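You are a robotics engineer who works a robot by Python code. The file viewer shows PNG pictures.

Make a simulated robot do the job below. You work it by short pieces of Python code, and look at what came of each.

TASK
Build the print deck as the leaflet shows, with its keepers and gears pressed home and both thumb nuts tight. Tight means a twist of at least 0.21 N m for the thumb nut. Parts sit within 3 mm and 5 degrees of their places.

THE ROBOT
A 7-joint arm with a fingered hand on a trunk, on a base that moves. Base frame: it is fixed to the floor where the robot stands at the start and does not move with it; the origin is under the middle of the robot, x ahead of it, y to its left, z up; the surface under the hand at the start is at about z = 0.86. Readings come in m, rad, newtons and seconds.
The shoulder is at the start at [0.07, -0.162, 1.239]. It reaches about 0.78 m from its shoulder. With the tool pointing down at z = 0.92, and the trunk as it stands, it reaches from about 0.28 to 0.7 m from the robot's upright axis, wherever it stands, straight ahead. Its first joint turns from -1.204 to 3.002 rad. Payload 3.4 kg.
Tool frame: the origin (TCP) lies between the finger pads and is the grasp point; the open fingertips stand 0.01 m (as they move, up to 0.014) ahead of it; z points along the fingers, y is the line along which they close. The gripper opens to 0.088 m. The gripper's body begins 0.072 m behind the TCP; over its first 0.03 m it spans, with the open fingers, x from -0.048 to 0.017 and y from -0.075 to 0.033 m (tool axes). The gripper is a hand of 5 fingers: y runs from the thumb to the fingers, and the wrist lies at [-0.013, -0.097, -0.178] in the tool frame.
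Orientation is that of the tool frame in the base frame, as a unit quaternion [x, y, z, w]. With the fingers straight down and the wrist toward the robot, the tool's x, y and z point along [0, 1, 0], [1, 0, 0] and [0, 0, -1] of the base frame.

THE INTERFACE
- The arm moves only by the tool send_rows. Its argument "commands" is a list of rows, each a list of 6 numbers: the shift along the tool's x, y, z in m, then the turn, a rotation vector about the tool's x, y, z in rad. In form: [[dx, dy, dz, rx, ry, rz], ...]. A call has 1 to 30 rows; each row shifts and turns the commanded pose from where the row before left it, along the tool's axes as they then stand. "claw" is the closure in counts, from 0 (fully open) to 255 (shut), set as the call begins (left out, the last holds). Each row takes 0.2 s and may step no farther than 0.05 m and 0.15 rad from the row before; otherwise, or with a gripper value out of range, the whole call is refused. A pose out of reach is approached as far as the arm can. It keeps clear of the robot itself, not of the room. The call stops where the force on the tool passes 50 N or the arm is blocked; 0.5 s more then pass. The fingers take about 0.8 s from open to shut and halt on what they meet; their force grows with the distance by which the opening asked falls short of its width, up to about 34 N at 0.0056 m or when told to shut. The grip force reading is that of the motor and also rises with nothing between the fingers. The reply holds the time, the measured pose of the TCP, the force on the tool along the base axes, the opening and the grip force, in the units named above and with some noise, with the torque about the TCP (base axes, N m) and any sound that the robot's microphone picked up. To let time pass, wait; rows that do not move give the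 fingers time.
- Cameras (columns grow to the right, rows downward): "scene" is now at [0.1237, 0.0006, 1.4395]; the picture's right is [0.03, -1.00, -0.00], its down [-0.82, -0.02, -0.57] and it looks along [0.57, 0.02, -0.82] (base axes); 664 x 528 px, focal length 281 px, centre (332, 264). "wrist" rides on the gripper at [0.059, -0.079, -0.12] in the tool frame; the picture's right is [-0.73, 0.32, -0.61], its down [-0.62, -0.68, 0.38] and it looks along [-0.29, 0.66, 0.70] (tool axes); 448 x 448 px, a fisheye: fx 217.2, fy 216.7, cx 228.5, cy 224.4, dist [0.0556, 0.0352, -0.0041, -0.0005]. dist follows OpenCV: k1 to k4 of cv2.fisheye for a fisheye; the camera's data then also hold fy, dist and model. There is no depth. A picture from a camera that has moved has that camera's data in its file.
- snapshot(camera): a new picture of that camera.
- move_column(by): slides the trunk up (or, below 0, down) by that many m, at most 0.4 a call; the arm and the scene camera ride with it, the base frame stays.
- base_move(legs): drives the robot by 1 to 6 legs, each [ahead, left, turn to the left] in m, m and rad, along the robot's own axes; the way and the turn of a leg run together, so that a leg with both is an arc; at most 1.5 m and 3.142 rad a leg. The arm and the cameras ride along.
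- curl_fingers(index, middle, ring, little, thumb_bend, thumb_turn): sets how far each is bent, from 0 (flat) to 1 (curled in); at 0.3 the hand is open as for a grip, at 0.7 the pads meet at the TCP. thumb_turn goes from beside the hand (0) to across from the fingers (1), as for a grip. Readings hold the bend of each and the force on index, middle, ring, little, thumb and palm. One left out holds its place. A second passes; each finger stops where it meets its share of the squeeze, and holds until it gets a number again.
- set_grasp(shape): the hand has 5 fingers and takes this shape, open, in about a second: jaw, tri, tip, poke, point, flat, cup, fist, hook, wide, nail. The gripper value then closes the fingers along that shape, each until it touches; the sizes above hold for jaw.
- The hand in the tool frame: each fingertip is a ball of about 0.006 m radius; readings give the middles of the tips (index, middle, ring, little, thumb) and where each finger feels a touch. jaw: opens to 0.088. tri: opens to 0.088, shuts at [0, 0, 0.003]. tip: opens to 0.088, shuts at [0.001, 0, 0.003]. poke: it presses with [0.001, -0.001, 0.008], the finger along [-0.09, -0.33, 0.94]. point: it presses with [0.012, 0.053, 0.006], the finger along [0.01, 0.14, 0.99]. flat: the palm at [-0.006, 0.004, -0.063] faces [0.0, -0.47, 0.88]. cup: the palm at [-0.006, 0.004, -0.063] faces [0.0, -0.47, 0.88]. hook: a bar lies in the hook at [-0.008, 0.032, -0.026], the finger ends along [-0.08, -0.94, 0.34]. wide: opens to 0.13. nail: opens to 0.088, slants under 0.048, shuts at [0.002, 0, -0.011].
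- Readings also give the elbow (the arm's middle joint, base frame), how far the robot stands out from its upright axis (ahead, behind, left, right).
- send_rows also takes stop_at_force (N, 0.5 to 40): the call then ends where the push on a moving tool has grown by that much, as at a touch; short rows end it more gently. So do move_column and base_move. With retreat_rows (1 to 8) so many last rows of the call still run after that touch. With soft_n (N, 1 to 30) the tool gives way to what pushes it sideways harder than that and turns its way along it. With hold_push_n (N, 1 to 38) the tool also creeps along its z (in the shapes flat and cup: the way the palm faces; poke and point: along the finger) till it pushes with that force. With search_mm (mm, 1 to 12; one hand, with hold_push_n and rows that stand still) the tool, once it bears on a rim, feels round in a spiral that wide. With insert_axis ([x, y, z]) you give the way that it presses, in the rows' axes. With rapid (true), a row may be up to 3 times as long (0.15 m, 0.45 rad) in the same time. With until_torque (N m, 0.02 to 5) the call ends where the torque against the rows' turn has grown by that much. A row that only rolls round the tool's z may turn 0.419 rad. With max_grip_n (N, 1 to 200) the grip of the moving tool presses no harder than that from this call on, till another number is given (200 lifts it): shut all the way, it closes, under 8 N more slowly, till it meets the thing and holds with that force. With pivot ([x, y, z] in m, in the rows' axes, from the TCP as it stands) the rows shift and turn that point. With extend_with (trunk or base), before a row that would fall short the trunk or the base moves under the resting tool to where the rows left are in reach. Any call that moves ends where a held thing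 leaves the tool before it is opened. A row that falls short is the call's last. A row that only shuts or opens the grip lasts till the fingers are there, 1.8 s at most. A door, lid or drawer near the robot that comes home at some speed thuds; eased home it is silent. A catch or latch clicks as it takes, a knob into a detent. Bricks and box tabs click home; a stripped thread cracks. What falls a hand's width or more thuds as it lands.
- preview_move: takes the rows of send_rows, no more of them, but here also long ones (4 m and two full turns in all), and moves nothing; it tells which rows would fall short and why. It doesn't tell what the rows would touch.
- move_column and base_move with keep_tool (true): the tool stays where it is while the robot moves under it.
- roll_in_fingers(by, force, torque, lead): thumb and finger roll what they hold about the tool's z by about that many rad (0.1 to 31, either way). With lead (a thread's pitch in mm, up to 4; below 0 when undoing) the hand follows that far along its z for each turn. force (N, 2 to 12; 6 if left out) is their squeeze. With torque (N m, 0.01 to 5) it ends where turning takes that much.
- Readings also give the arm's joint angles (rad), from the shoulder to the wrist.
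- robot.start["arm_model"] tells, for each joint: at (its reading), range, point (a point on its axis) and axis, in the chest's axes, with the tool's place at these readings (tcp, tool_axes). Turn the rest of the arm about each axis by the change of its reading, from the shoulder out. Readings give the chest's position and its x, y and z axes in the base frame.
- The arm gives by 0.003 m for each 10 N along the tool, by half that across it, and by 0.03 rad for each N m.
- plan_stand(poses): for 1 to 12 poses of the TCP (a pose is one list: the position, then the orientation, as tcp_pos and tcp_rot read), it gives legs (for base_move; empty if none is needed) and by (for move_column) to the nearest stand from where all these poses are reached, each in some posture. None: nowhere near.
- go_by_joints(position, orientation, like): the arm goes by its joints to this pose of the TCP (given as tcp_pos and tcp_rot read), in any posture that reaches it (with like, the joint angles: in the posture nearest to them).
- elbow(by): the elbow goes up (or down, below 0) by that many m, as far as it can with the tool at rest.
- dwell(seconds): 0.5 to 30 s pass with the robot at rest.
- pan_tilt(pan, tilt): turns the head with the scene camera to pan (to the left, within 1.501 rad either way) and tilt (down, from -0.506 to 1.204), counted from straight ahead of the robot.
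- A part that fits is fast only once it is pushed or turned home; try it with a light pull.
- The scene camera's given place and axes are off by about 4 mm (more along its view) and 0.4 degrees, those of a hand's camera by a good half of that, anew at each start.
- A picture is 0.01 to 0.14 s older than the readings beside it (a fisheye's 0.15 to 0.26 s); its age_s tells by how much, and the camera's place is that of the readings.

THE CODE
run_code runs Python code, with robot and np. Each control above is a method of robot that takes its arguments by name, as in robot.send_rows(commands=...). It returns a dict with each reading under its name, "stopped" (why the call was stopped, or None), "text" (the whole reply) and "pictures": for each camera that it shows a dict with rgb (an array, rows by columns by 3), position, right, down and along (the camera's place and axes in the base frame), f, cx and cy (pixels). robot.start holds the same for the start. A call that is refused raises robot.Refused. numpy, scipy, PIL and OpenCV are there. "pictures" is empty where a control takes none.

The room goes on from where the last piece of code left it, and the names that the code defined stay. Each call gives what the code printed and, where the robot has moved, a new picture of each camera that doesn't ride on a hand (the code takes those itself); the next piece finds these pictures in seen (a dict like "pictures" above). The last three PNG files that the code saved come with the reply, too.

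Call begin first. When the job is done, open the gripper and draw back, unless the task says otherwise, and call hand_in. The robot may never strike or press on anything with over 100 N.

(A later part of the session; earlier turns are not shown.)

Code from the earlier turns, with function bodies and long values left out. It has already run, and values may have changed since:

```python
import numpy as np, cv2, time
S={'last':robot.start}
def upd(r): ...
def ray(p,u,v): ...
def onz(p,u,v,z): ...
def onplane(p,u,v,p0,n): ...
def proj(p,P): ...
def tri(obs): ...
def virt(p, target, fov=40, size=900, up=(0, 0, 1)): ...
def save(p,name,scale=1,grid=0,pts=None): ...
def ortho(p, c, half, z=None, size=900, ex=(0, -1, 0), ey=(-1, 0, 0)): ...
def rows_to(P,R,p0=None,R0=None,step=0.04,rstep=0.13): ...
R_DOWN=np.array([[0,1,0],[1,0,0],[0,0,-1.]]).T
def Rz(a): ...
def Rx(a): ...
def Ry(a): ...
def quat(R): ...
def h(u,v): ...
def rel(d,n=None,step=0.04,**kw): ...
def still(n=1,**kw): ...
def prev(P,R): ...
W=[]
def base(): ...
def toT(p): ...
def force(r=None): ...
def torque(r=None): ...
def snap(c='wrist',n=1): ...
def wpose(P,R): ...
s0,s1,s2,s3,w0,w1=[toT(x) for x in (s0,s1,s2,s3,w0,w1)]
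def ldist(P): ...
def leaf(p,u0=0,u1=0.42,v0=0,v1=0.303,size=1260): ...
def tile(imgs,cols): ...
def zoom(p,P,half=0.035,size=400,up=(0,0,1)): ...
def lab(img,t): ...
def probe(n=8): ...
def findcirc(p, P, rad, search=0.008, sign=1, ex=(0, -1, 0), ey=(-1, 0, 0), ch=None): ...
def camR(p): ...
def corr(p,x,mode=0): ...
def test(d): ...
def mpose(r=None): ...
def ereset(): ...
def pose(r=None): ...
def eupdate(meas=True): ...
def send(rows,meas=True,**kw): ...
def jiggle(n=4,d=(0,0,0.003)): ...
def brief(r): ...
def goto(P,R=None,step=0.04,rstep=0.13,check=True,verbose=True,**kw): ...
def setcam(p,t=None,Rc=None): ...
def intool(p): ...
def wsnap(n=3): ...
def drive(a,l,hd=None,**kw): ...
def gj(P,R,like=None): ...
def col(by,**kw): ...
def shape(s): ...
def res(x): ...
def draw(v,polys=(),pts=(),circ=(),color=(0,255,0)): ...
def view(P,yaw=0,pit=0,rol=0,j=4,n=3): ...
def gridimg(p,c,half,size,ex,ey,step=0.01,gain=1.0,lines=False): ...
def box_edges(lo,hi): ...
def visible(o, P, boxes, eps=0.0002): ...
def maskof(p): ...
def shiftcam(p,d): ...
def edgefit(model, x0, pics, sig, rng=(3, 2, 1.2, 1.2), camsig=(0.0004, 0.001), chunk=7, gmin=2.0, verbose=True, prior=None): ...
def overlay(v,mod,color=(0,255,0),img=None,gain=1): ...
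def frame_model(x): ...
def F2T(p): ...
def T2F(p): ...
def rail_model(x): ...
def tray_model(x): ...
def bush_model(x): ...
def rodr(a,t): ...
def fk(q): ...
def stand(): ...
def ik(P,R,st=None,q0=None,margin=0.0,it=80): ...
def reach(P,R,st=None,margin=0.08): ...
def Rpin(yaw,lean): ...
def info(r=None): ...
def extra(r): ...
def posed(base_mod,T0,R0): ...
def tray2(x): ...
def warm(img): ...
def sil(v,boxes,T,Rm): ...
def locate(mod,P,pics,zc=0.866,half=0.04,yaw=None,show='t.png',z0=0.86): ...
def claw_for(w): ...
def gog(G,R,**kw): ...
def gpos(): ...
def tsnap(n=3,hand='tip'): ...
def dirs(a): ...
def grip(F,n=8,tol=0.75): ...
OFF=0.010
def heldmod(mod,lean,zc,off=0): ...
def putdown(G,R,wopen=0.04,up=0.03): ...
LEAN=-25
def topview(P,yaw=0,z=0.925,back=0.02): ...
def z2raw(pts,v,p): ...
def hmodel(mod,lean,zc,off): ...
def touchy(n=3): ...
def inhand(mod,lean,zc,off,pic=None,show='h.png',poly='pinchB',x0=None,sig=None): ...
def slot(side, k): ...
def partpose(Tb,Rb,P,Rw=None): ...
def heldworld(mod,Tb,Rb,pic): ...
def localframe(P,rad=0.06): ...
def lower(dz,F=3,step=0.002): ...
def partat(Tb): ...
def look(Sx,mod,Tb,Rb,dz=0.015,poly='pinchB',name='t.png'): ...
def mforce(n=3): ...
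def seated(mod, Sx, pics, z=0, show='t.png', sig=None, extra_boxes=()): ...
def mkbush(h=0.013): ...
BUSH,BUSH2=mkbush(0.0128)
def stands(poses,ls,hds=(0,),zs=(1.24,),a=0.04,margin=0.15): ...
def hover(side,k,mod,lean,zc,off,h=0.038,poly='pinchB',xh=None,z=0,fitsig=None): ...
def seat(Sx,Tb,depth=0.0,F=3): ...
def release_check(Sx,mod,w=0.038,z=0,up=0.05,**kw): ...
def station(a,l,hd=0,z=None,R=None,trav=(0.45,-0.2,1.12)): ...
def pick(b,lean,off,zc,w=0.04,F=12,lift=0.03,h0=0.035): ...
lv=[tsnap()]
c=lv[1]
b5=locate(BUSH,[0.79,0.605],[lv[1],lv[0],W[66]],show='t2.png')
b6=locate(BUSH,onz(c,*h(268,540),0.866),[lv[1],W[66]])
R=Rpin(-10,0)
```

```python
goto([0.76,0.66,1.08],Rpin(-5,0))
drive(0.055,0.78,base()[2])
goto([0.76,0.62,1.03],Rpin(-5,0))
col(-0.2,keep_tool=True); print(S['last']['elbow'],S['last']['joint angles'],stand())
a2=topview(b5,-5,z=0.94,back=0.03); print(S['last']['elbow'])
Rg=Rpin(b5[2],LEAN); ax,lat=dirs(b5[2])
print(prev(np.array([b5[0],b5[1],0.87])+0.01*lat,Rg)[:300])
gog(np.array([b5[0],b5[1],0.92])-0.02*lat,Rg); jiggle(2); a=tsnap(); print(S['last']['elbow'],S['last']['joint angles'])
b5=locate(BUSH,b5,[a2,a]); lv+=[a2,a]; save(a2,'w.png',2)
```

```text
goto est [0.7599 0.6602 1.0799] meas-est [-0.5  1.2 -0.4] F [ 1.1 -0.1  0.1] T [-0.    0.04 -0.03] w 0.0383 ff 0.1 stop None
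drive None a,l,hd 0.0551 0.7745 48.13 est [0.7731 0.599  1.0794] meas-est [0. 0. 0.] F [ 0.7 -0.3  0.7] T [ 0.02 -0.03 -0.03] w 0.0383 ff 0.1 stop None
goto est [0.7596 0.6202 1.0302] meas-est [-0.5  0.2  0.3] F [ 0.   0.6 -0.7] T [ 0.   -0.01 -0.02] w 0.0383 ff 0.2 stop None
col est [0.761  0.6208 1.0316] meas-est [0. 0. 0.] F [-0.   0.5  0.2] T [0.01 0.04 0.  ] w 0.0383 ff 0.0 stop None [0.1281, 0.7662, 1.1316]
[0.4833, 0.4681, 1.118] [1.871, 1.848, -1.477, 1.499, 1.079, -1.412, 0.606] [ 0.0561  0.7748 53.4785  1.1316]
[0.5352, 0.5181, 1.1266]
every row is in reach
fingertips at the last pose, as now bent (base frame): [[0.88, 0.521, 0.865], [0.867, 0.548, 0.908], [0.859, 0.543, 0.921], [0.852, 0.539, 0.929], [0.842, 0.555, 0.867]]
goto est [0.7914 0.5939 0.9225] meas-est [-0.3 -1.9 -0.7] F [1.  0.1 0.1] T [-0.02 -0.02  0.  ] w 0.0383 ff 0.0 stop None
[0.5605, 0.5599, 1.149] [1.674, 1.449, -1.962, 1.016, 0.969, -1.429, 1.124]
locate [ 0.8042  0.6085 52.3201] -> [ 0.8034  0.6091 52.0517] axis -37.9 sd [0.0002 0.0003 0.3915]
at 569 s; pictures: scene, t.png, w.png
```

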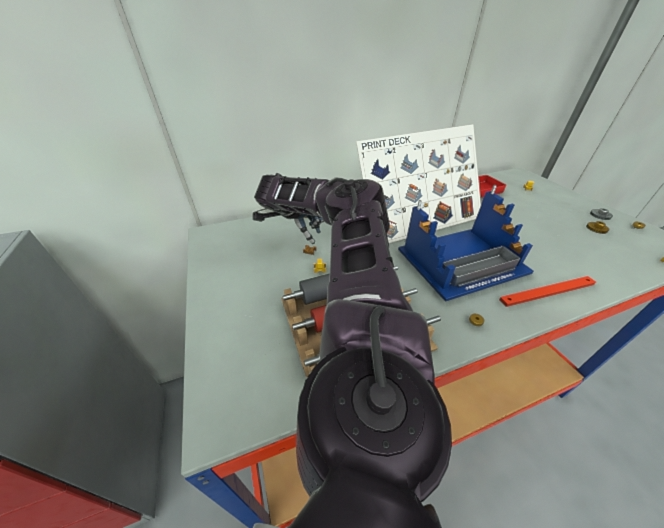

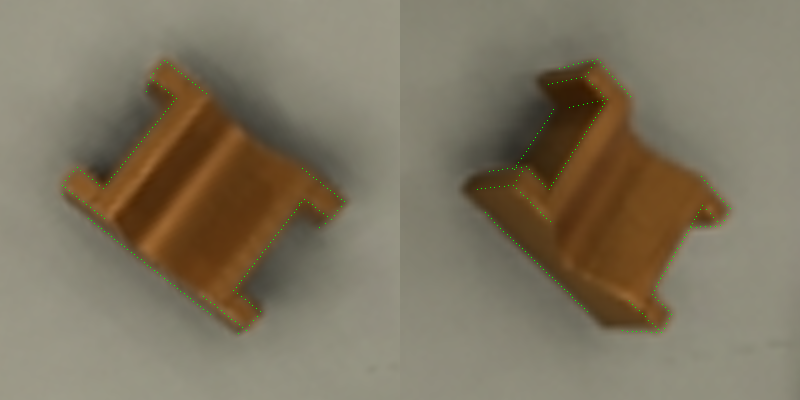

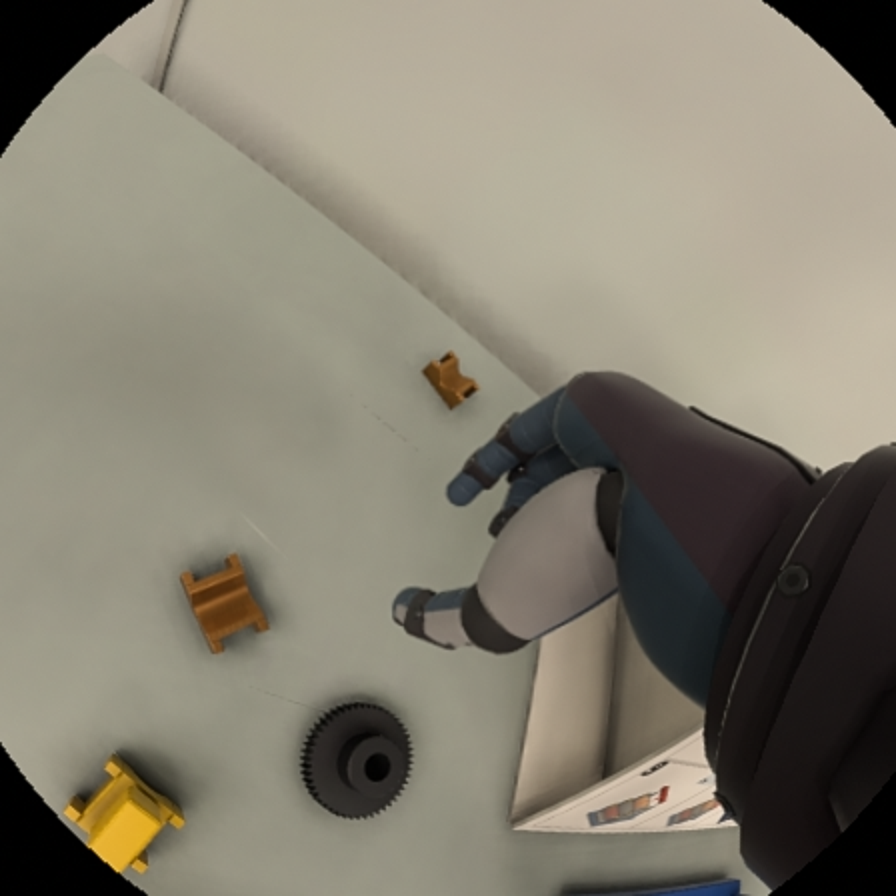

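```python
zc=pick(b5,LEAN,OFF,0.0078)
rel([-0.02,0,0.08])
Tb,Rb,xh=inhand(BUSH2,LEAN,zc,OFF)
goto([0.66,0.70,1.08],Rpin(20,LEAN)); 
col(0.08,keep_tool=True)
goto([0.52,0.85,1.10],Rpin(80,LEAN)); print(S['last']['elbow'],S['last']['joint angles'])
stands([(slot(1,2)+[-0.012,0,0.012],Rpin(89,-29)),(slot(1,1)+[-0.012,0,0.012],Rpin(89,-29))],np.arange(0.0,0.5,0.1),(54,),(1.21,),a=0.045,margin=0.1)
```

```text
est [0.8113 0.6169 0.8703] meas-est [-0.2 -1.2 -1.2] F [-0.3 -0.7  0.7] T [ 0.03  0.02 -0.01] w 0.0199 ff 5.3 stop None
   tips [[-0.0001, 0.0143, 0.0032], [-0.0068, -0.0014, -0.0477], [-0.0002, -0.0175, 0.0031]]
   ff [4.9, 0.0, 0.1, 0.0, 5.6, 0.1] touch [[0.0002, 0.0108, 0.0028], None, None, None, [0.0007, -0.0128, 0.0032]] mean force: [-0.35, -0.23, 0.68]

est [0.8113 0.6168 0.9003] meas-est [ 0.2 -0.5  0.6] F [-0.8  0.4 -0.6] T [ 0.02 -0.02  0.04] w 0.0179 ff 12.1 stop None
   tips [[0.0008, 0.0138, 0.0032], [-0.0075, -0.0017, -0.049], [-0.0002, -0.0175, 0.0031]]
   ff [10.9, 0.1, 0.0, 0.0, 11.0, 0.1] touch [[-0.0001, 0.0099, 0.0021], None, None, None, [-0.0005, -0.0135, 0.0039]] mean force: [-0.19, -0.18, -0.46]
  [pose filter reset: off by [ 0.0083 -0.0012 -0.0293] [-0.002  0.004  0.001] ]
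inhand d(mm) [-0.39 -0.87  0.65] rot(deg) [ 0.7  3.3 -0.1] touch y -1.13 sd [ 0.3  0.2  0.3 17.2 32.7 14.1]
Traceback (most recent call last):
  File "code74", line 5, in <module>
    goto([0.66,0.70,1.08],Rpin(20,LEAN));
    ~~~~^^^^^^^^^^^^^^^^^^^^^^^^^^^^^^^^
RuntimeError: NOT IN REACH: would fall short: row 1, 2, 3, 4, 5, 6, 7, 8 (row 1: joint 3, 6 at its end (1 is at the shoulder); short by 0.021 m and 0.105 rad; another posture of the arm reaches the last pose; with extend_with the robot looks for a place from which the rows are in reach)
at 586 s; pictures: scene, h.png
```

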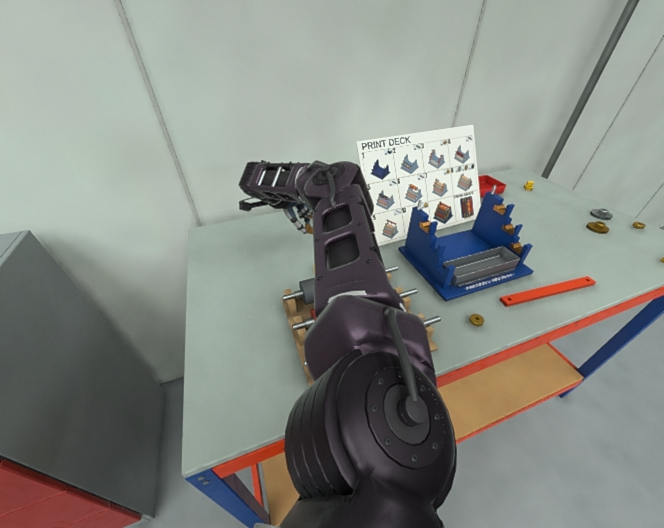

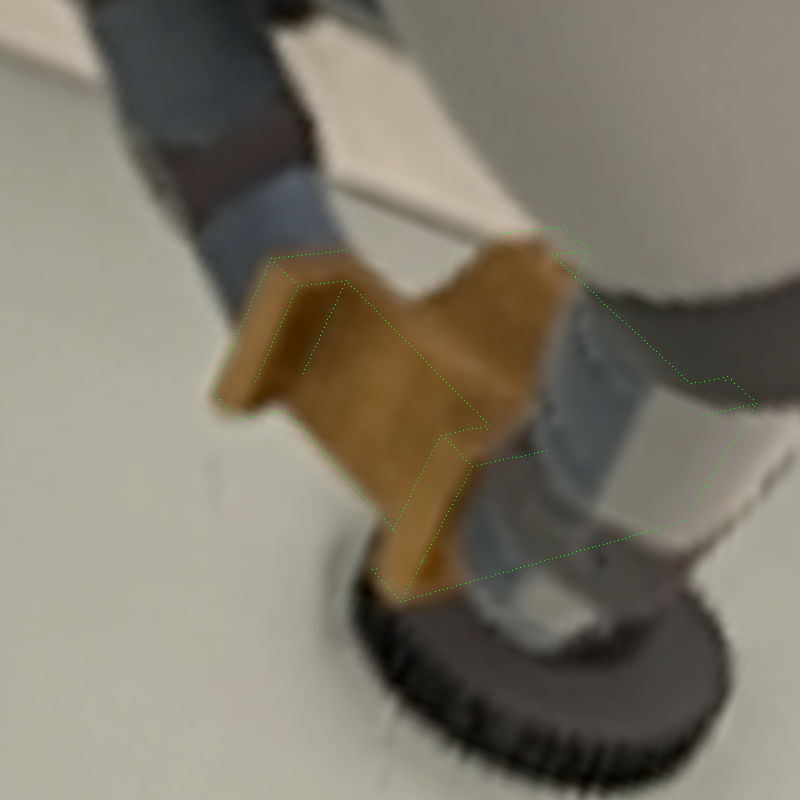

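```python
print(S['last']['text'])
col(0.12)
print(prev(pose()[0],pose()[1])[:200])
for P,R in [([0.80,0.62,1.05],Rpin(0,-10)),([0.80,0.62,1.05],Rpin(-38,0)),([0.80,0.62,1.03],Rpin(20,-10))]: print(prev(P,R)[:250])
```

```text
clock: 585.8
tcp_pos: [0.8537, 0.5383, 0.9507]
tcp_rot: [0.896, 0.388, -0.198, 0.086]
contact_force: [0.2, 0.4, -0.9]
mean force: [0.06, 0.09, -0.59]
torque: [0.03, 0.02, 0.02]
gripper_width: 0.0179
finger_force: 12.0
shape: tip
bend: [0.62, 1.0, 1.0, 1.0, 0.61, 1.0]
finger forces: [11.0, 0.0, 0.0, 0.0, 10.9, 0.0]
fingertips: [[0.0008, 0.0138, 0.0032], [-0.0075, -0.0017, -0.049], [-0.0219, -0.0032, -0.0556], [-0.0311, -0.0048, -0.0587], [-0.0002, -0.0175, 0.0031]]
touch: [[0.0009, 0.0108, 0.0026], -, -, -, [0.0002, -0.0126, 0.0029]]
joint angles: [2.019, 1.33, -2.395, 0.946, 1.117, -1.438, 1.136]
elbow: [0.5733, 0.5833, 1.1749]
joints allow a turn about the tool's z of: [0.0, -1.222]
trunk travel left (down, up): [-0.64, 0.3]
robot x, y, heading: [0.1271, 0.766, 0.84]
stands out: [0.447, 0.261, 0.261, 0.732]
chest position: [0.1294, 0.7676, 1.1543]
chest axes: [[0.6664, 0.7456, -0.0003], [-0.7456, 0.6664, 0.003], [0.0024, -0.0018, 1.0]]
head pan, tilt: [-1.299, 0.7]
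col est [0.7994 0.617  1.0698] meas-est [0. 0. 0.] F [-0.2 -0.5 -1.2] T [-0.02  0.02  0.02] w 0.0179 ff 12.0 stop None [0.1296, 0.7669, 1.2706]
every row is in reach
fingertips at the last pose, as now bent (base frame): [[0.863, 0.528, 1.069], [0.861, 0.55, 1.119], [0.853, 0.543, 1.131], [0.847, 0.54, 1.138], [0.84, 0.549, 1.069]]
every row is in reach
fingertips at the last pose, as now bent (base frame): [[0.868, 0.54, 1.049], [0.852, 0.543, 1.101], [0.85, 0.53, 1.11], [0.847, 0.522, 1.115], [0.837, 0.543, 1.049]]
every row is in reach
fingertips at the last pose, as now bent (base frame): [[0.864, 0.532, 1.049], [0.848, 0.538, 1.101], [0.837, 0.528, 1.107], [0.829, 0.522, 1.111], [0.842, 0.553, 1.049]]
every row is in reach
fingertips at the last pose, as now bent (base frame): [[0.868, 0.545, 1.029], [0.852, 0.543, 1.081], [0.854, 0.529, 1.09], [0.854, 0.521, 1.095], [0.838, 0.537, 1.029]]
at 588 s; pictures: scene
```

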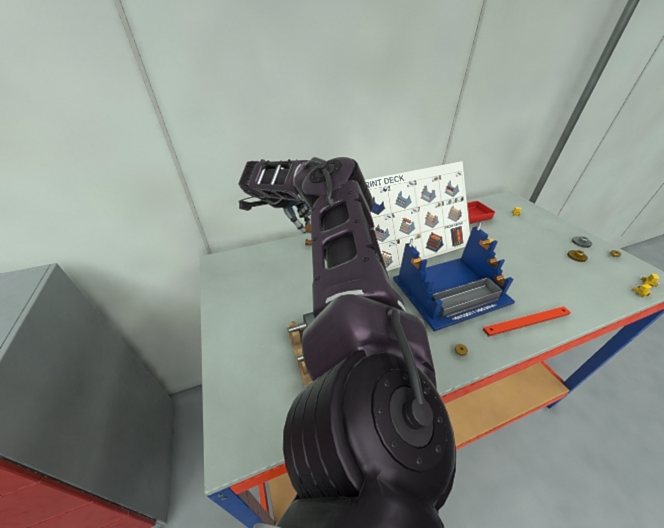

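```python
goto([0.78,0.62,1.06],Rpin(20,-10)); print(S['last']['joint angles'])
goto([0.62,0.78,1.10],Rpin(60,-15)); print(S['last']['joint angles'])
goto([0.56,0.90,1.10],Rpin(85,LEAN)); print(S['last']['elbow'],S['last']['joint angles'])
stands([(slot(1,2)+[-0.012,0,0.012],Rpin(89,-29)),(slot(1,1)+[-0.012,0,0.012],Rpin(89,-29))],np.arange(0.0,0.5,0.1),(54,),(1.24,),a=0.045,margin=0.1)
```

```text
goto est [0.7801 0.6192 1.0607] meas-est [ 0.1 -0.9  0.7] F [-0.4  0.1 -1.1] T [ 0.02 -0.01  0.01] w 0.0179 ff 12.1 stop None
[2.152, 1.902, -2.005, 1.398, 1.127, -1.03, 0.115]
goto est [0.6199 0.7799 1.1006] meas-est [-0.3 -0.2  1.2] F [ 0.1  0.2 -0.4] T [-0.01 -0.02  0.01] w 0.0177 ff 12.2 stop None
[2.037, 1.995, -1.85, 2.194, 1.206, -1.173, 0.044]
goto est [0.5598 0.9001 1.1001] meas-est [-0.5  0.3  0.4] F [-0.1  0.9 -1.1] T [-0.02 -0.    0.04] w 0.0177 ff 11.6 stop None
[0.5206, 0.5031, 1.2587] [1.981, 1.696, -1.97, 2.375, 1.03, -1.019, 0.124]
z 1.24 hd 54 0.00:0 0.10:0 0.20:0 0.30:0 0.40:0
at 593 s; pictures: scene
```

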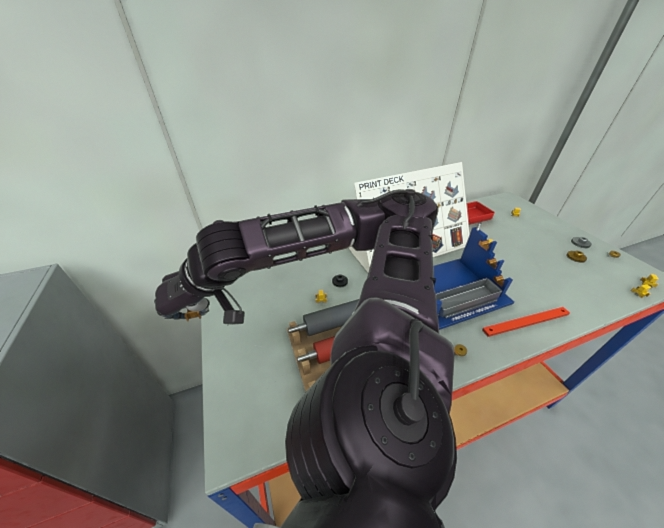

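```python
drive(0.045,0.15,base()[2])
upd(robot.pan_tilt(pan=-0.6,tilt=0.85))
goto([0.575,0.347,1.06],Rpin(89,LEAN))
Sx,Tb,Rb,xh=hover(1,2,BUSH2,LEAN,zc,OFF,xh=xh)
e=seat(Sx,Tb); a=look(Sx,BUSH2,Tb,Rb,name='t2.png')
```

```text
drive None a,l,hd 0.0423 0.1509 48.13 est [0.5493 0.2754 1.101 ] meas-est [0. 0. 0.] F [ 0.1  0.4 -1. ] T [-0.01 -0.    0.  ] w 0.0177 ff 12.0 stop None
goto est [0.5756 0.3476 1.0596] meas-est [ 0.7  0.7 -0.4] F [-0.7 -0.5 -1. ] T [-0.05 -0.01  0.  ] w 0.0177 ff 12.2 stop None
inhand d(mm) [-0.3  -0.68  0.77] rot(deg) [-0.3  5.8 -0.3] touch y -1.0 sd [ 0.3  0.2  0.3 12.7 22.3 11.8]
frame shift [ 0.12 -0.34  0.17] [0.33 0.26 0.41]
correction [-0.07 -0.44  0.05]
est [0.5771 0.3474 0.9554] meas-est [-1.   1.3  0. ] F [ 1.9 -1.1  0.8] T [ 0.   -0.04  0.  ] w 0.0177 ff 12.2 stop stopped in row 20: the force on the tool changed by as much as was asked; the commanded pose now lies on the row's line, as far along as the tool got
   tips [[0.0008, 0.0138, 0.0032], [-0.0075, -0.0017, -0.049], [-0.0002, -0.0175, 0.0031]]
   ff [10.9, 0.0, 0.1, 0.0, 11.1, 0.0] touch [[-0.0001, 0.0106, 0.0025], None, None, None, [0.0, -0.0128, 0.0028]] stopped in row 20: the force on the tool changed by as much 
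part - seat [-0.2  0.   3.1]
at 609 s; pictures: scene, t.png, t2.png
```

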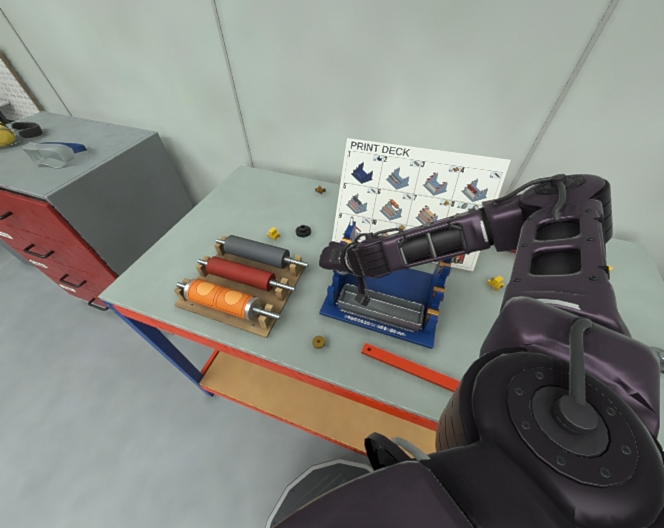

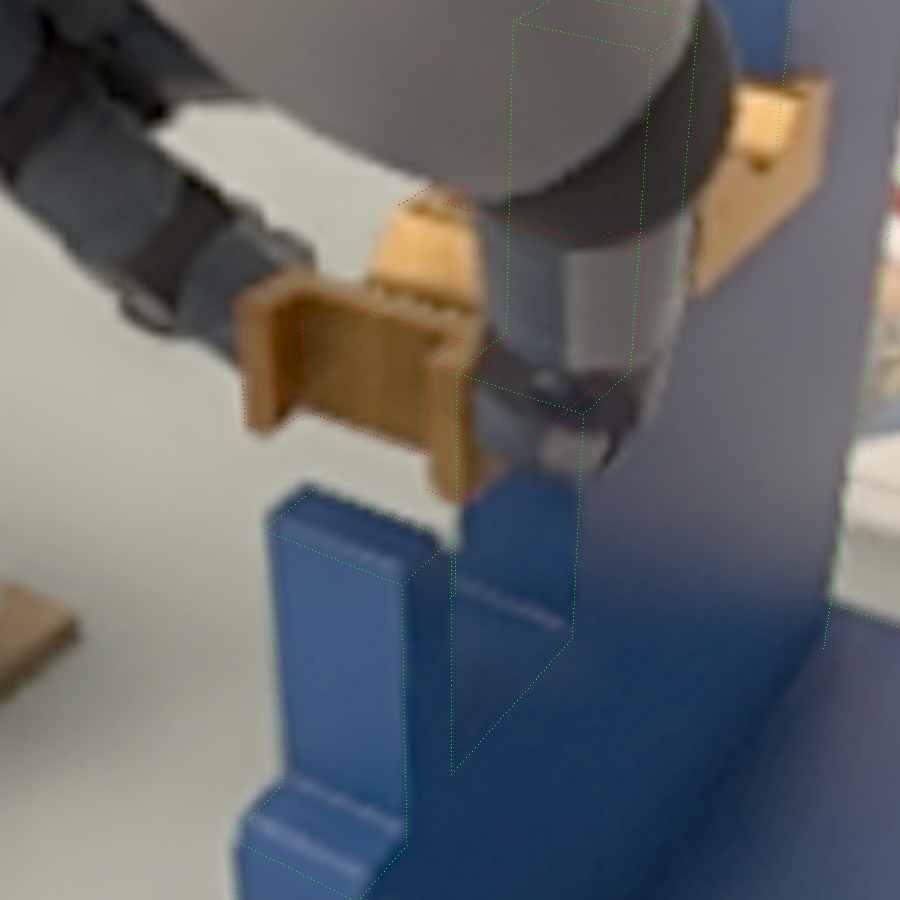

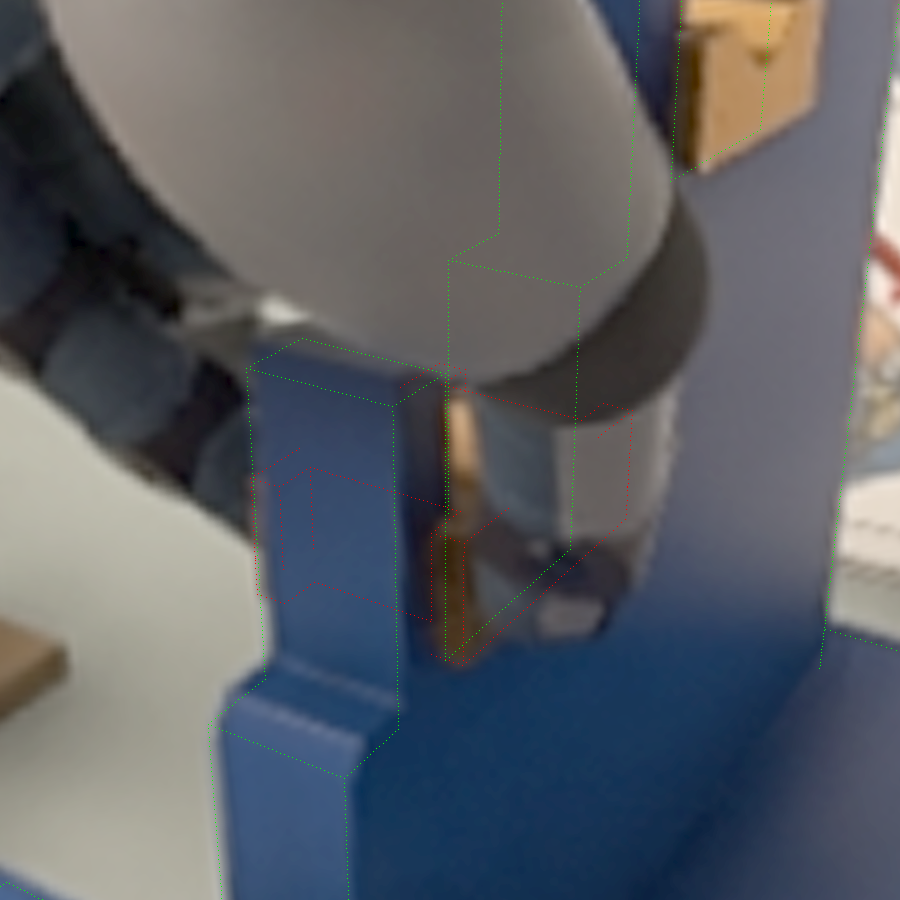

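```python
x=release_check(slot(1,2),BUSH2)
goto([0.55,0.28,1.10],Rpin(80,-10),verbose=False)
drive(0.045,0.58,base()[2])
goto([0.55,0.85,1.15],Rpin(80,0))
upd(robot.pan_tilt(pan=-0.35,tilt=0.55))
ims=[];ims2=[]
def curl(**k):
    r=upd(robot.curl_fingers(**k)); print(k,r['bend'],r['fingertips']); return r
def hs():
    a=wsnap(1); s=snap('scene'); p,R=pose()
    ims.append(zoom(intool(a),[0,0.02,-0.01],0.1,400,up=(0,0,-1))['rgb']); ims2.append(zoom(s,p+R@[0,0,-0.05],0.13,400)['rgb'])
r=shape('point'); print(r['bend'],r['fingertips']); hs()
curl(thumb_turn=0,thumb_bend=0.3); hs()
curl(index=0.15,middle=0.15,ring=0.15,little=0.15); hs()
curl(index=0.3,middle=0.3,ring=0.3,little=0.3,thumb_bend=0.0); hs()
save(tile(ims+ims2,4),'t2.png')
```

```text
est [0.5771 0.3477 0.9552] meas-est [ 0.1  1.  -0.8] F [-0.2 -0.6  0.2] T [-0.    0.02  0.  ] w 0.0387 ff 0.1 stop None
   tips [[0.0003, 0.0249, 0.003], [-0.0067, -0.003, -0.0403], [-0.0003, -0.0257, 0.0024]]
   ff [0.0, 0.0, 0.0, 0.0, 0.0, 0.0] touch None mean force: [0.4, -0.42, 0.34]
 frame shift [0.4 0.8 1. ]
 frame shift [-0.5  0.4  0.4]
seated d(mm) [ 0.1 -0.1  0.5] rot [-1.1  0.  -0.1]
drive None a,l,hd 0.0425 0.5807 48.53 est [0.5452 0.7063 1.0989] meas-est [0. 0. 0.] F [ 0.7 -0.1  0. ] T [-0.05 -0.02  0.02] w 0.0387 ff 0.0 stop None
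goto est [0.5514 0.8504 1.1498] meas-est [ 1.5  0.4 -0.2] F [ 0.5  1.2 -0.1] T [-0.    0.01  0.01] w 0.0387 ff 0.0 stop None
[0.28, 0.99, 0.96, 0.95, 0.99, 0.61] [[0.0121, 0.0543, 0.0003], [-0.0078, -0.0066, -0.0459], [-0.0207, -0.0081, -0.0486], [-0.0322, -0.0085, -0.0513], [0.0153, 0.0289, -0.0228]]
{'thumb_turn': 0, 'thumb_bend': 0.3} [0.29, 1.0, 1.0, 0.99, 0.34, 0.71] [[0.0123, 0.0529, 0.0009], [-0.0085, -0.0059, -0.0478], [-0.0209, -0.0086, -0.0511], [-0.031, -0.0077, -0.0553], [0.0373, -0.0265, -0.0005]]
{'index': 0.15, 'middle': 0.15, 'ring': 0.15, 'little': 0.15} [0.16, 0.88, 0.89, 0.89, 0.3, 0.53] [[0.0066, 0.0648, -0.0059], [-0.0078, -0.0024, -0.0327], [-0.0213, -0.0056, -0.0373], [-0.0326, -0.0069, -0.0426], [0.0593, -0.0466, -0.0169]]
{'index': 0.3, 'middle': 0.3, 'ring': 0.3, 'little': 0.3, 'thumb_bend': 0.0} [0.29, 0.76, 0.77, 0.79, 0.07, 0.3] [[0.0049, 0.0513, 0.0027], [-0.0079, 0.0093, -0.0163], [-0.0224, 0.0048, -0.0201], [-0.0345, 0.0015, -0.031], [0.0771, -0.0535, -0.0424]]
at 629 s; pictures: scene, t.png, t2.png
```

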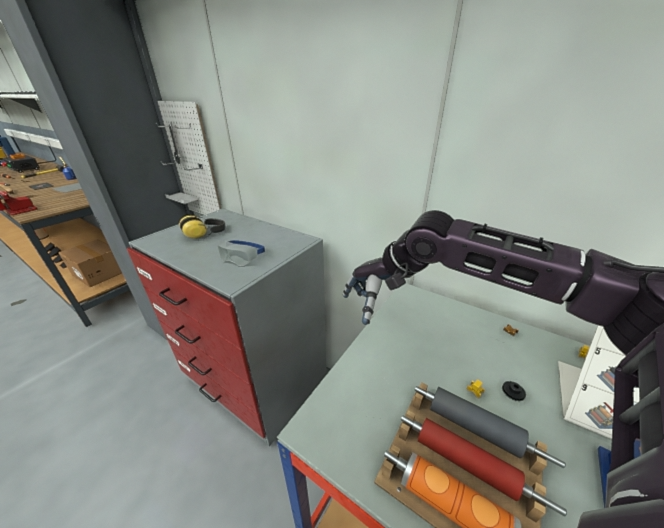

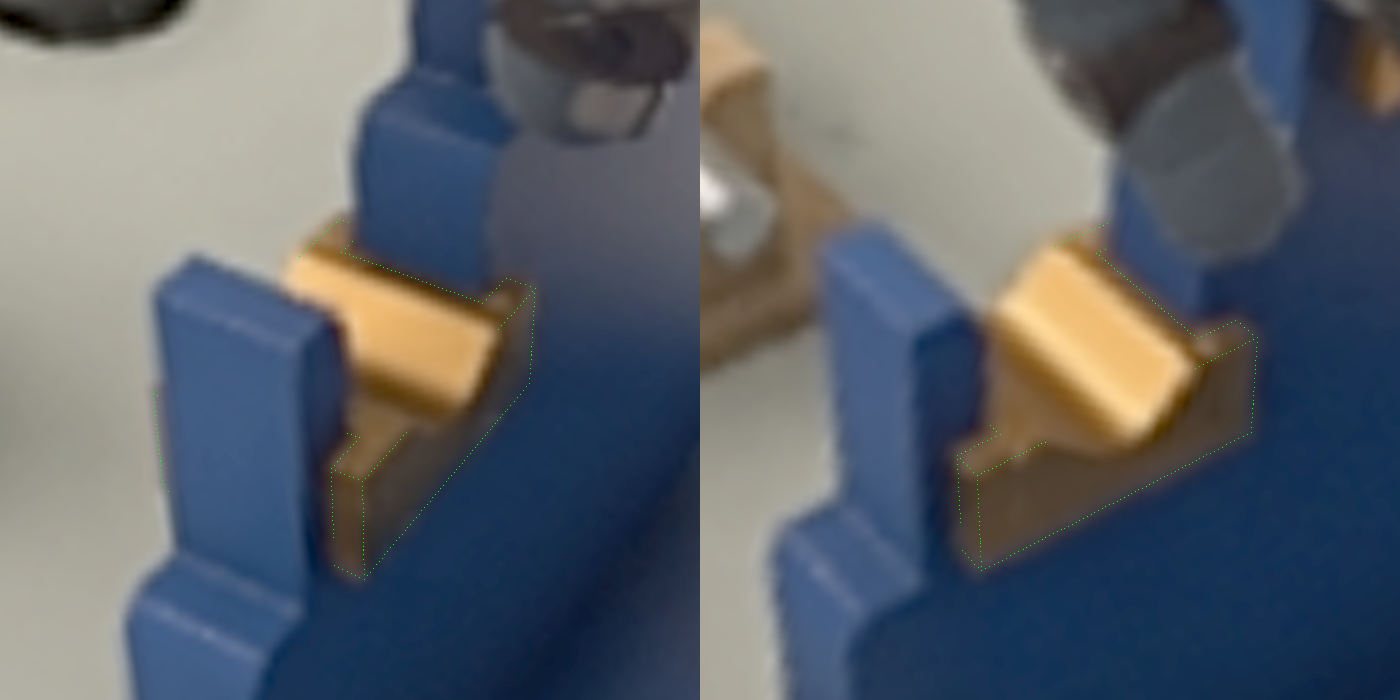

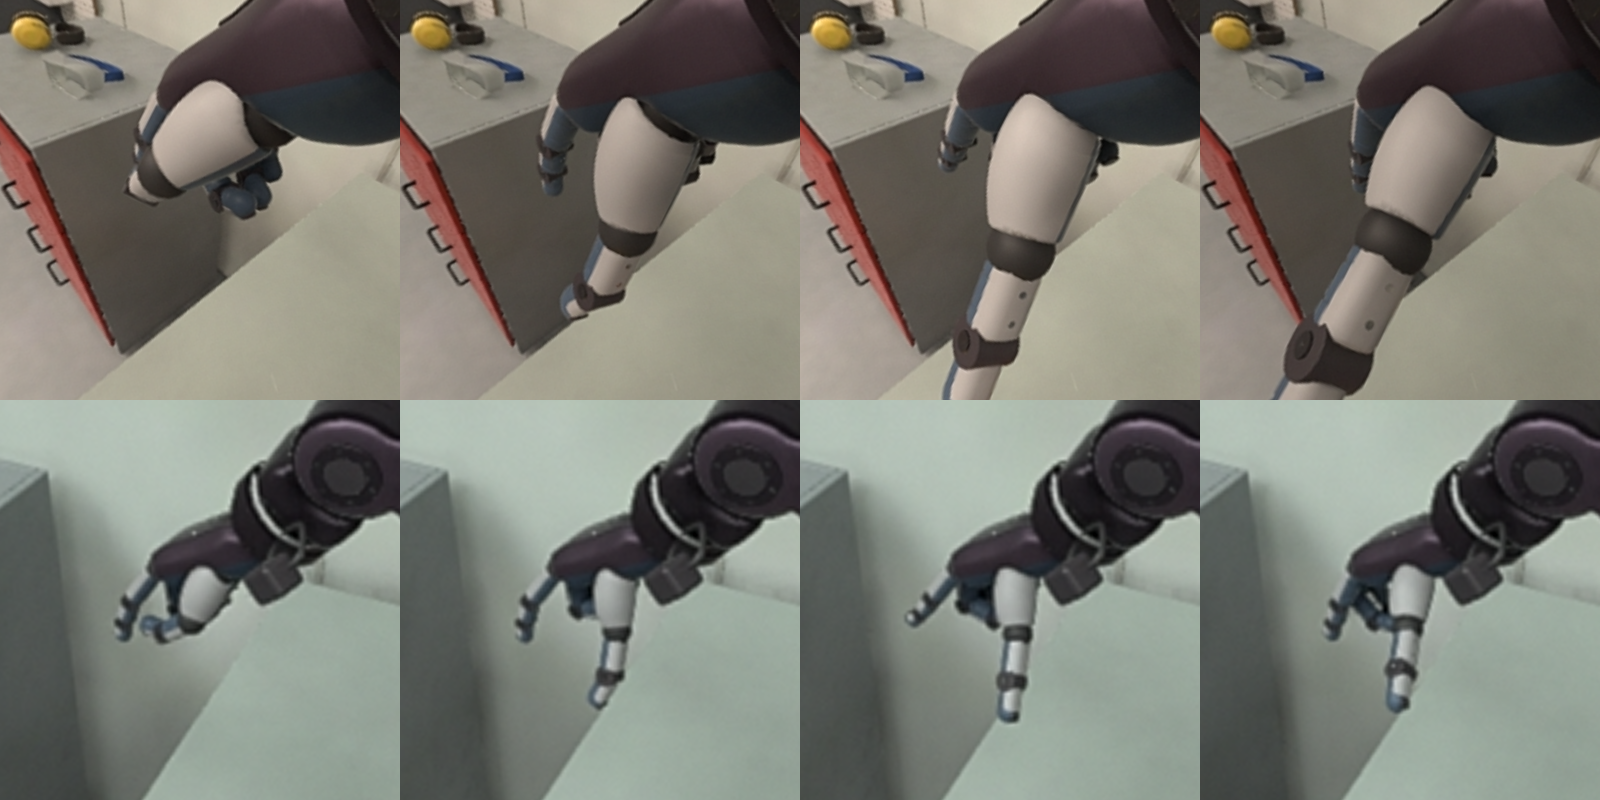

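```python
ims=[];ims2=[]
r=shape('flat'); r=still(5); print(r['bend'],r['fingertips']); hs()
r=shape('cup'); r=still(5);print(r['bend'],r['fingertips']); hs()
r=shape('hook'); r=still(5);print(r['bend'],r['fingertips']); hs()
curl(index=0.3,middle=0.3,ring=0.3,little=0.3); r=still(5);print(r['bend'],r['fingertips']); hs()
save(tile(ims+ims2,4),'t2.png')
```

```text
[0.01, 0.0, 0.0, 0.0, 0.7, 0.0] [[0.0098, 0.0803, -0.0216], [-0.0084, 0.089, -0.0176], [-0.0264, 0.0825, -0.0202], [-0.0464, 0.0631, -0.0303], [0.0339, 0.0472, -0.0388]]
[0.0, 0.0, 0.0, 0.0, 0.33, 0.24] [[0.0156, 0.0813, -0.0215], [-0.008, 0.0922, -0.0206], [-0.0314, 0.0822, -0.0196], [-0.054, 0.0643, -0.0335], [0.0458, 0.0342, -0.0291]]
[0.59, 0.52, 0.58, 0.68, 0.73, 0.14] [[0.0068, 0.0277, -0.0149], [-0.009, 0.031, -0.0089], [-0.0239, 0.0259, -0.0131], [-0.0389, 0.0182, -0.0255], [0.0411, 0.0408, -0.0345]]
{'index': 0.3, 'middle': 0.3, 'ring': 0.3, 'little': 0.3} [0.7, 0.46, 0.54, 0.71, 0.73, 0.14] [[0.0047, 0.0182, -0.0076], [-0.0093, 0.0357, -0.0029], [-0.0233, 0.027, -0.0063], [-0.0372, 0.014, -0.0216], [0.0411, 0.0408, -0.0345]]
[0.61, 0.35, 0.44, 0.63, 0.73, 0.14] [[0.0036, 0.0198, -0.0021], [-0.0089, 0.0448, 0.0022], [-0.0231, 0.0359, -0.0026], [-0.0376, 0.0184, -0.0157], [0.0411, 0.0408, -0.0345]]
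at 639 s; pictures: scene, t2.png
```

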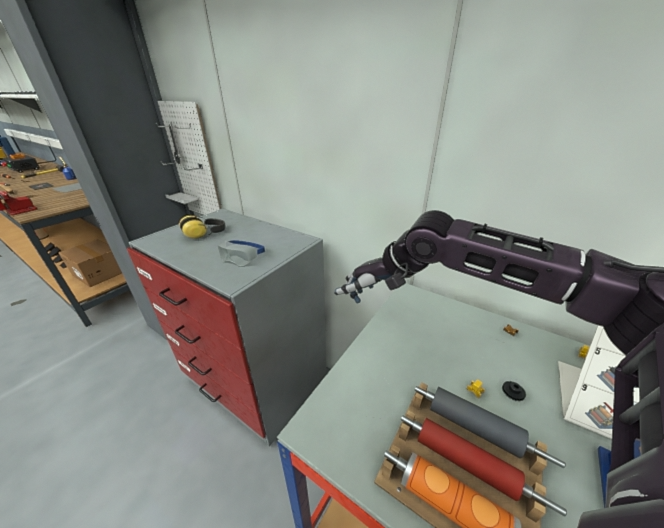

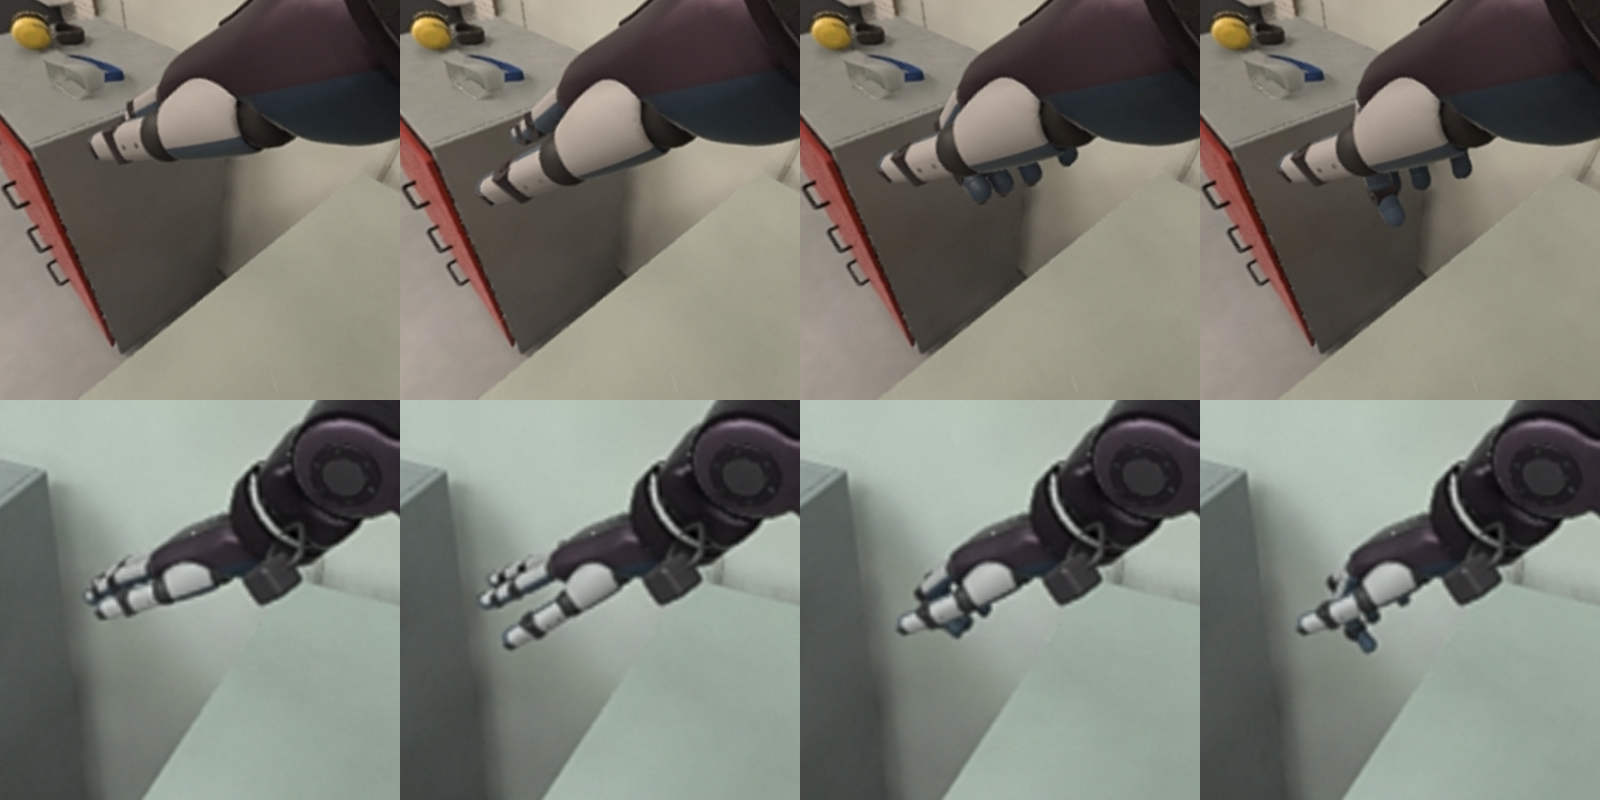

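```python
r=shape('flat'); curl(index=0.17,middle=0.17,ring=0.17,little=0.17); r=still(8); print(r['bend'],r['fingertips'])
rv=[W[69],W[70],W[71]]
save(tile([gridimg(c,[0.53,0.50,0.91],(0.15,0.06),1000,(1,0,0),(0,0,-1),lines=True) for c in rv],1),'t.png')
b6=locate(BUSH,b6,[lv[2],lv[3],lv[1]],show='t2.png')
drive(0.068,0.59,base()[2])
```

```text
{'index': 0.17, 'middle': 0.17, 'ring': 0.17, 'little': 0.17} [0.17, 0.16, 0.17, 0.16, 0.33, 0.05] [[0.0073, 0.0641, -0.0049], [-0.0077, 0.0689, -0.0017], [-0.0247, 0.065, -0.0071], [-0.0413, 0.055, -0.0209], [0.0341, 0.0477, -0.0388]]
[0.17, 0.17, 0.17, 0.16, 0.33, 0.06] [[0.0076, 0.0645, -0.0061], [-0.0077, 0.0689, -0.0017], [-0.0247, 0.065, -0.0071], [-0.0413, 0.055, -0.0209], [0.0341, 0.0477, -0.0388]]
locate [ 1.0004  0.5536 67.9476] -> [ 0.9983  0.5537 67.395 ] axis -22.6 sd [0.0004 0.0004 0.9222]
drive None a,l,hd 0.0692 0.5912 48.53 est [0.5799 0.8588 1.1483] meas-est [0. 0. 0.] F [ 1.2  0.9 -0.8] T [-0.02  0.03  0.05] w 0.0312 ff 0.0 stop None
at 644 s; pictures: scene, t.png, t2.png
```

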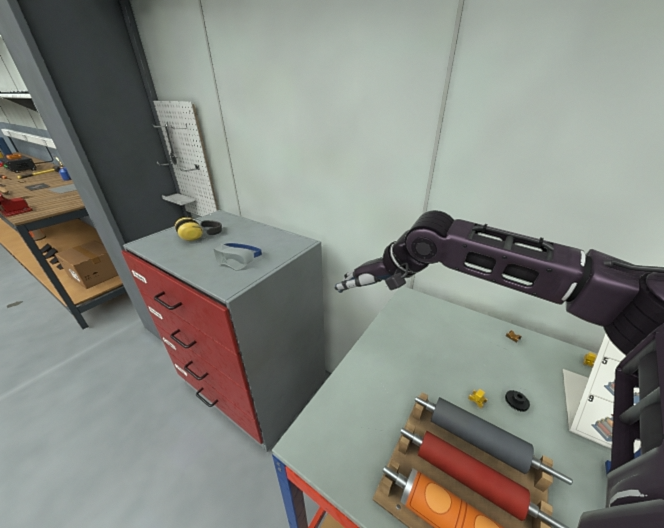

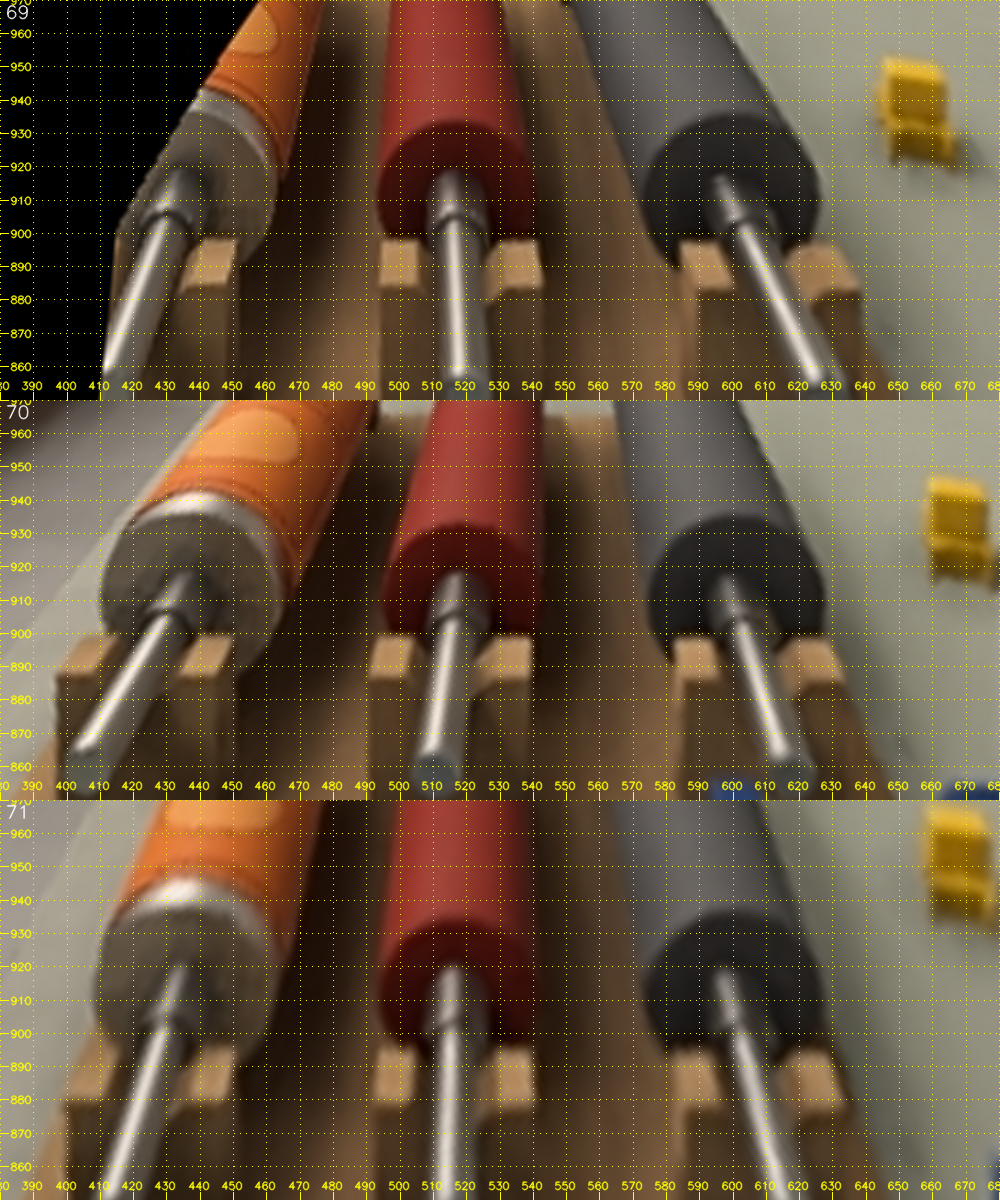

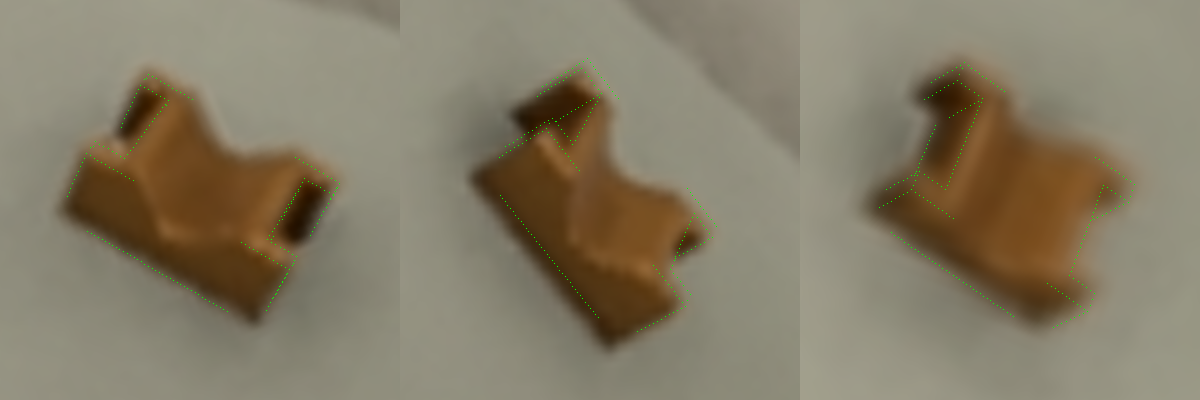

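```python
MT=np.array([-0.0077,0.0689,-0.0017])
Rr=Ry(-18)@R_DOWN
def tipgo(X,R=None,T=None,**kw):
    R=Rr if R is None else R; T=MT if T is None else T
    return goto(np.array(X)-R@T,R,**kw)
def tipat(T=None):
    p,R=pose(); return p+R@(MT if T is None else T)
def links():
    st=stand(); p,R,pts,_=fk(S['last']['joint angles']); pts=pts@Rz(st[2]).T+[st[0],st[1],st[3]]
    print('elbow',pts[3].round(3),'wrist',pts[5].round(3),'q',S['last']['joint angles'],'chest z',round(st[3],3))
goto([0.66,0.72,1.12],Rpin(30,0)); tipgo([0.86,0.58,1.06]); links()
col(-0.13,keep_tool=True); links()
tipgo([0.93,0.555,0.95]); links()
print(prev(np.array([1.003,0.553,0.875])-Rr@MT,Rr)[:300])
```

```text
goto est [0.6592 0.7193 1.121 ] meas-est [-0.9 -0.8  1. ] F [ 0.3  0.1 -0.3] T [-0.    0.01  0.03] w 0.0312 ff 0.0 stop None
goto est [0.7944 0.5877 1.0373] meas-est [-1.1 -0.   0.5] F [-0.5  0.8  1. ] T [ 0.02  0.05 -0.01] w 0.0312 ff 0.0 stop None
elbow [0.5   0.376 1.265] wrist [0.647 0.576 1.179] q [1.525, 1.613, -1.857, 1.719, 0.471, -0.974, 1.566] chest z 1.273
col est [0.7943 0.587  1.0404] meas-est [0. 0. 0.] F [-0.6 -0.1 -0.3] T [-0.    0.01  0.01] w 0.0312 ff 0.0 stop None [0.1236, 0.578, 1.1479]
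elbow [0.492 0.368 1.147] wrist [0.645 0.578 1.181] q [1.759, 1.656, -1.632, 1.766, 0.721, -1.237, 1.147] chest z 1.148
goto est [0.8642 0.5635 0.9263] meas-est [-0.9  0.9 -0.9] F [-0.1 -0.  -0.2] T [ 0.02  0.   -0.03] w 0.0312 ff 0.0 stop None
elbow [0.511 0.399 1.135] wrist [0.713 0.552 1.067] q [1.529, 1.527, -1.808, 1.356, 0.658, -0.759, 1.312] chest z 1.143
every row is in reach
fingertips at the last pose, as now bent (base frame): [[1.046, 0.473, 0.877], [1.05, 0.457, 0.874], [1.043, 0.442, 0.878], [1.028, 0.426, 0.888], [1.022, 0.503, 0.903]]
at 652 s; pictures: scene
```

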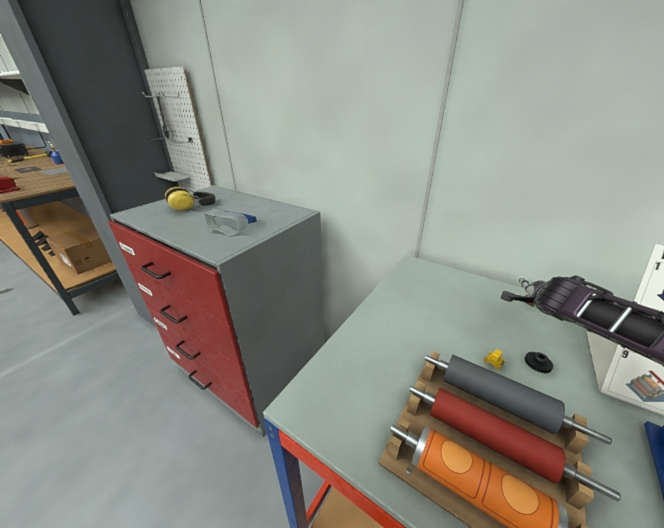

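```python
upd(robot.pan_tilt(pan=-0.95,tilt=0.6))
col(-0.025,keep_tool=True)
tipgo([1.002,0.5525,0.90]); links(); jiggle(2)
a=wsnap(3); a['hand']=None
b6=locate(BUSH,b6,[a],yaw=b6[2]+90,show=None)
p,R=pose()
v=zoom(a,[1.0,0.5535,0.88],0.06,800); save(draw(v,circ=[(p+R@t,0.006) for t in a['tips']],pts=[[b6[0],b6[1],0.866]]),'t.png')
```

```text
col est [0.8634 0.5648 0.9254] meas-est [0. 0. 0.] F [-0.5 -0.7  0.2] T [ 0.   -0.02 -0.03] w 0.0312 ff 0.0 stop None [0.124, 0.5765, 1.1187]
goto est [0.9364 0.5598 0.877 ] meas-est [-0.7 -0.5 -0. ] F [ 0.5  0.7 -1. ] T [-0.03 -0.05 -0.03] w 0.0312 ff 0.2 stop None
elbow [0.543 0.486 1.088] wrist [0.789 0.546 1.019] q [1.386, 1.218, -1.81, 0.661, 1.161, -0.435, 0.859] chest z 1.119
locate [ 0.9983  0.5537 67.395 ] -> [ 0.9948  0.5544 68.6985] axis -21.3 sd [0.0003 0.0003 1.232 ]
at 657 s; pictures: scene, t.png
```

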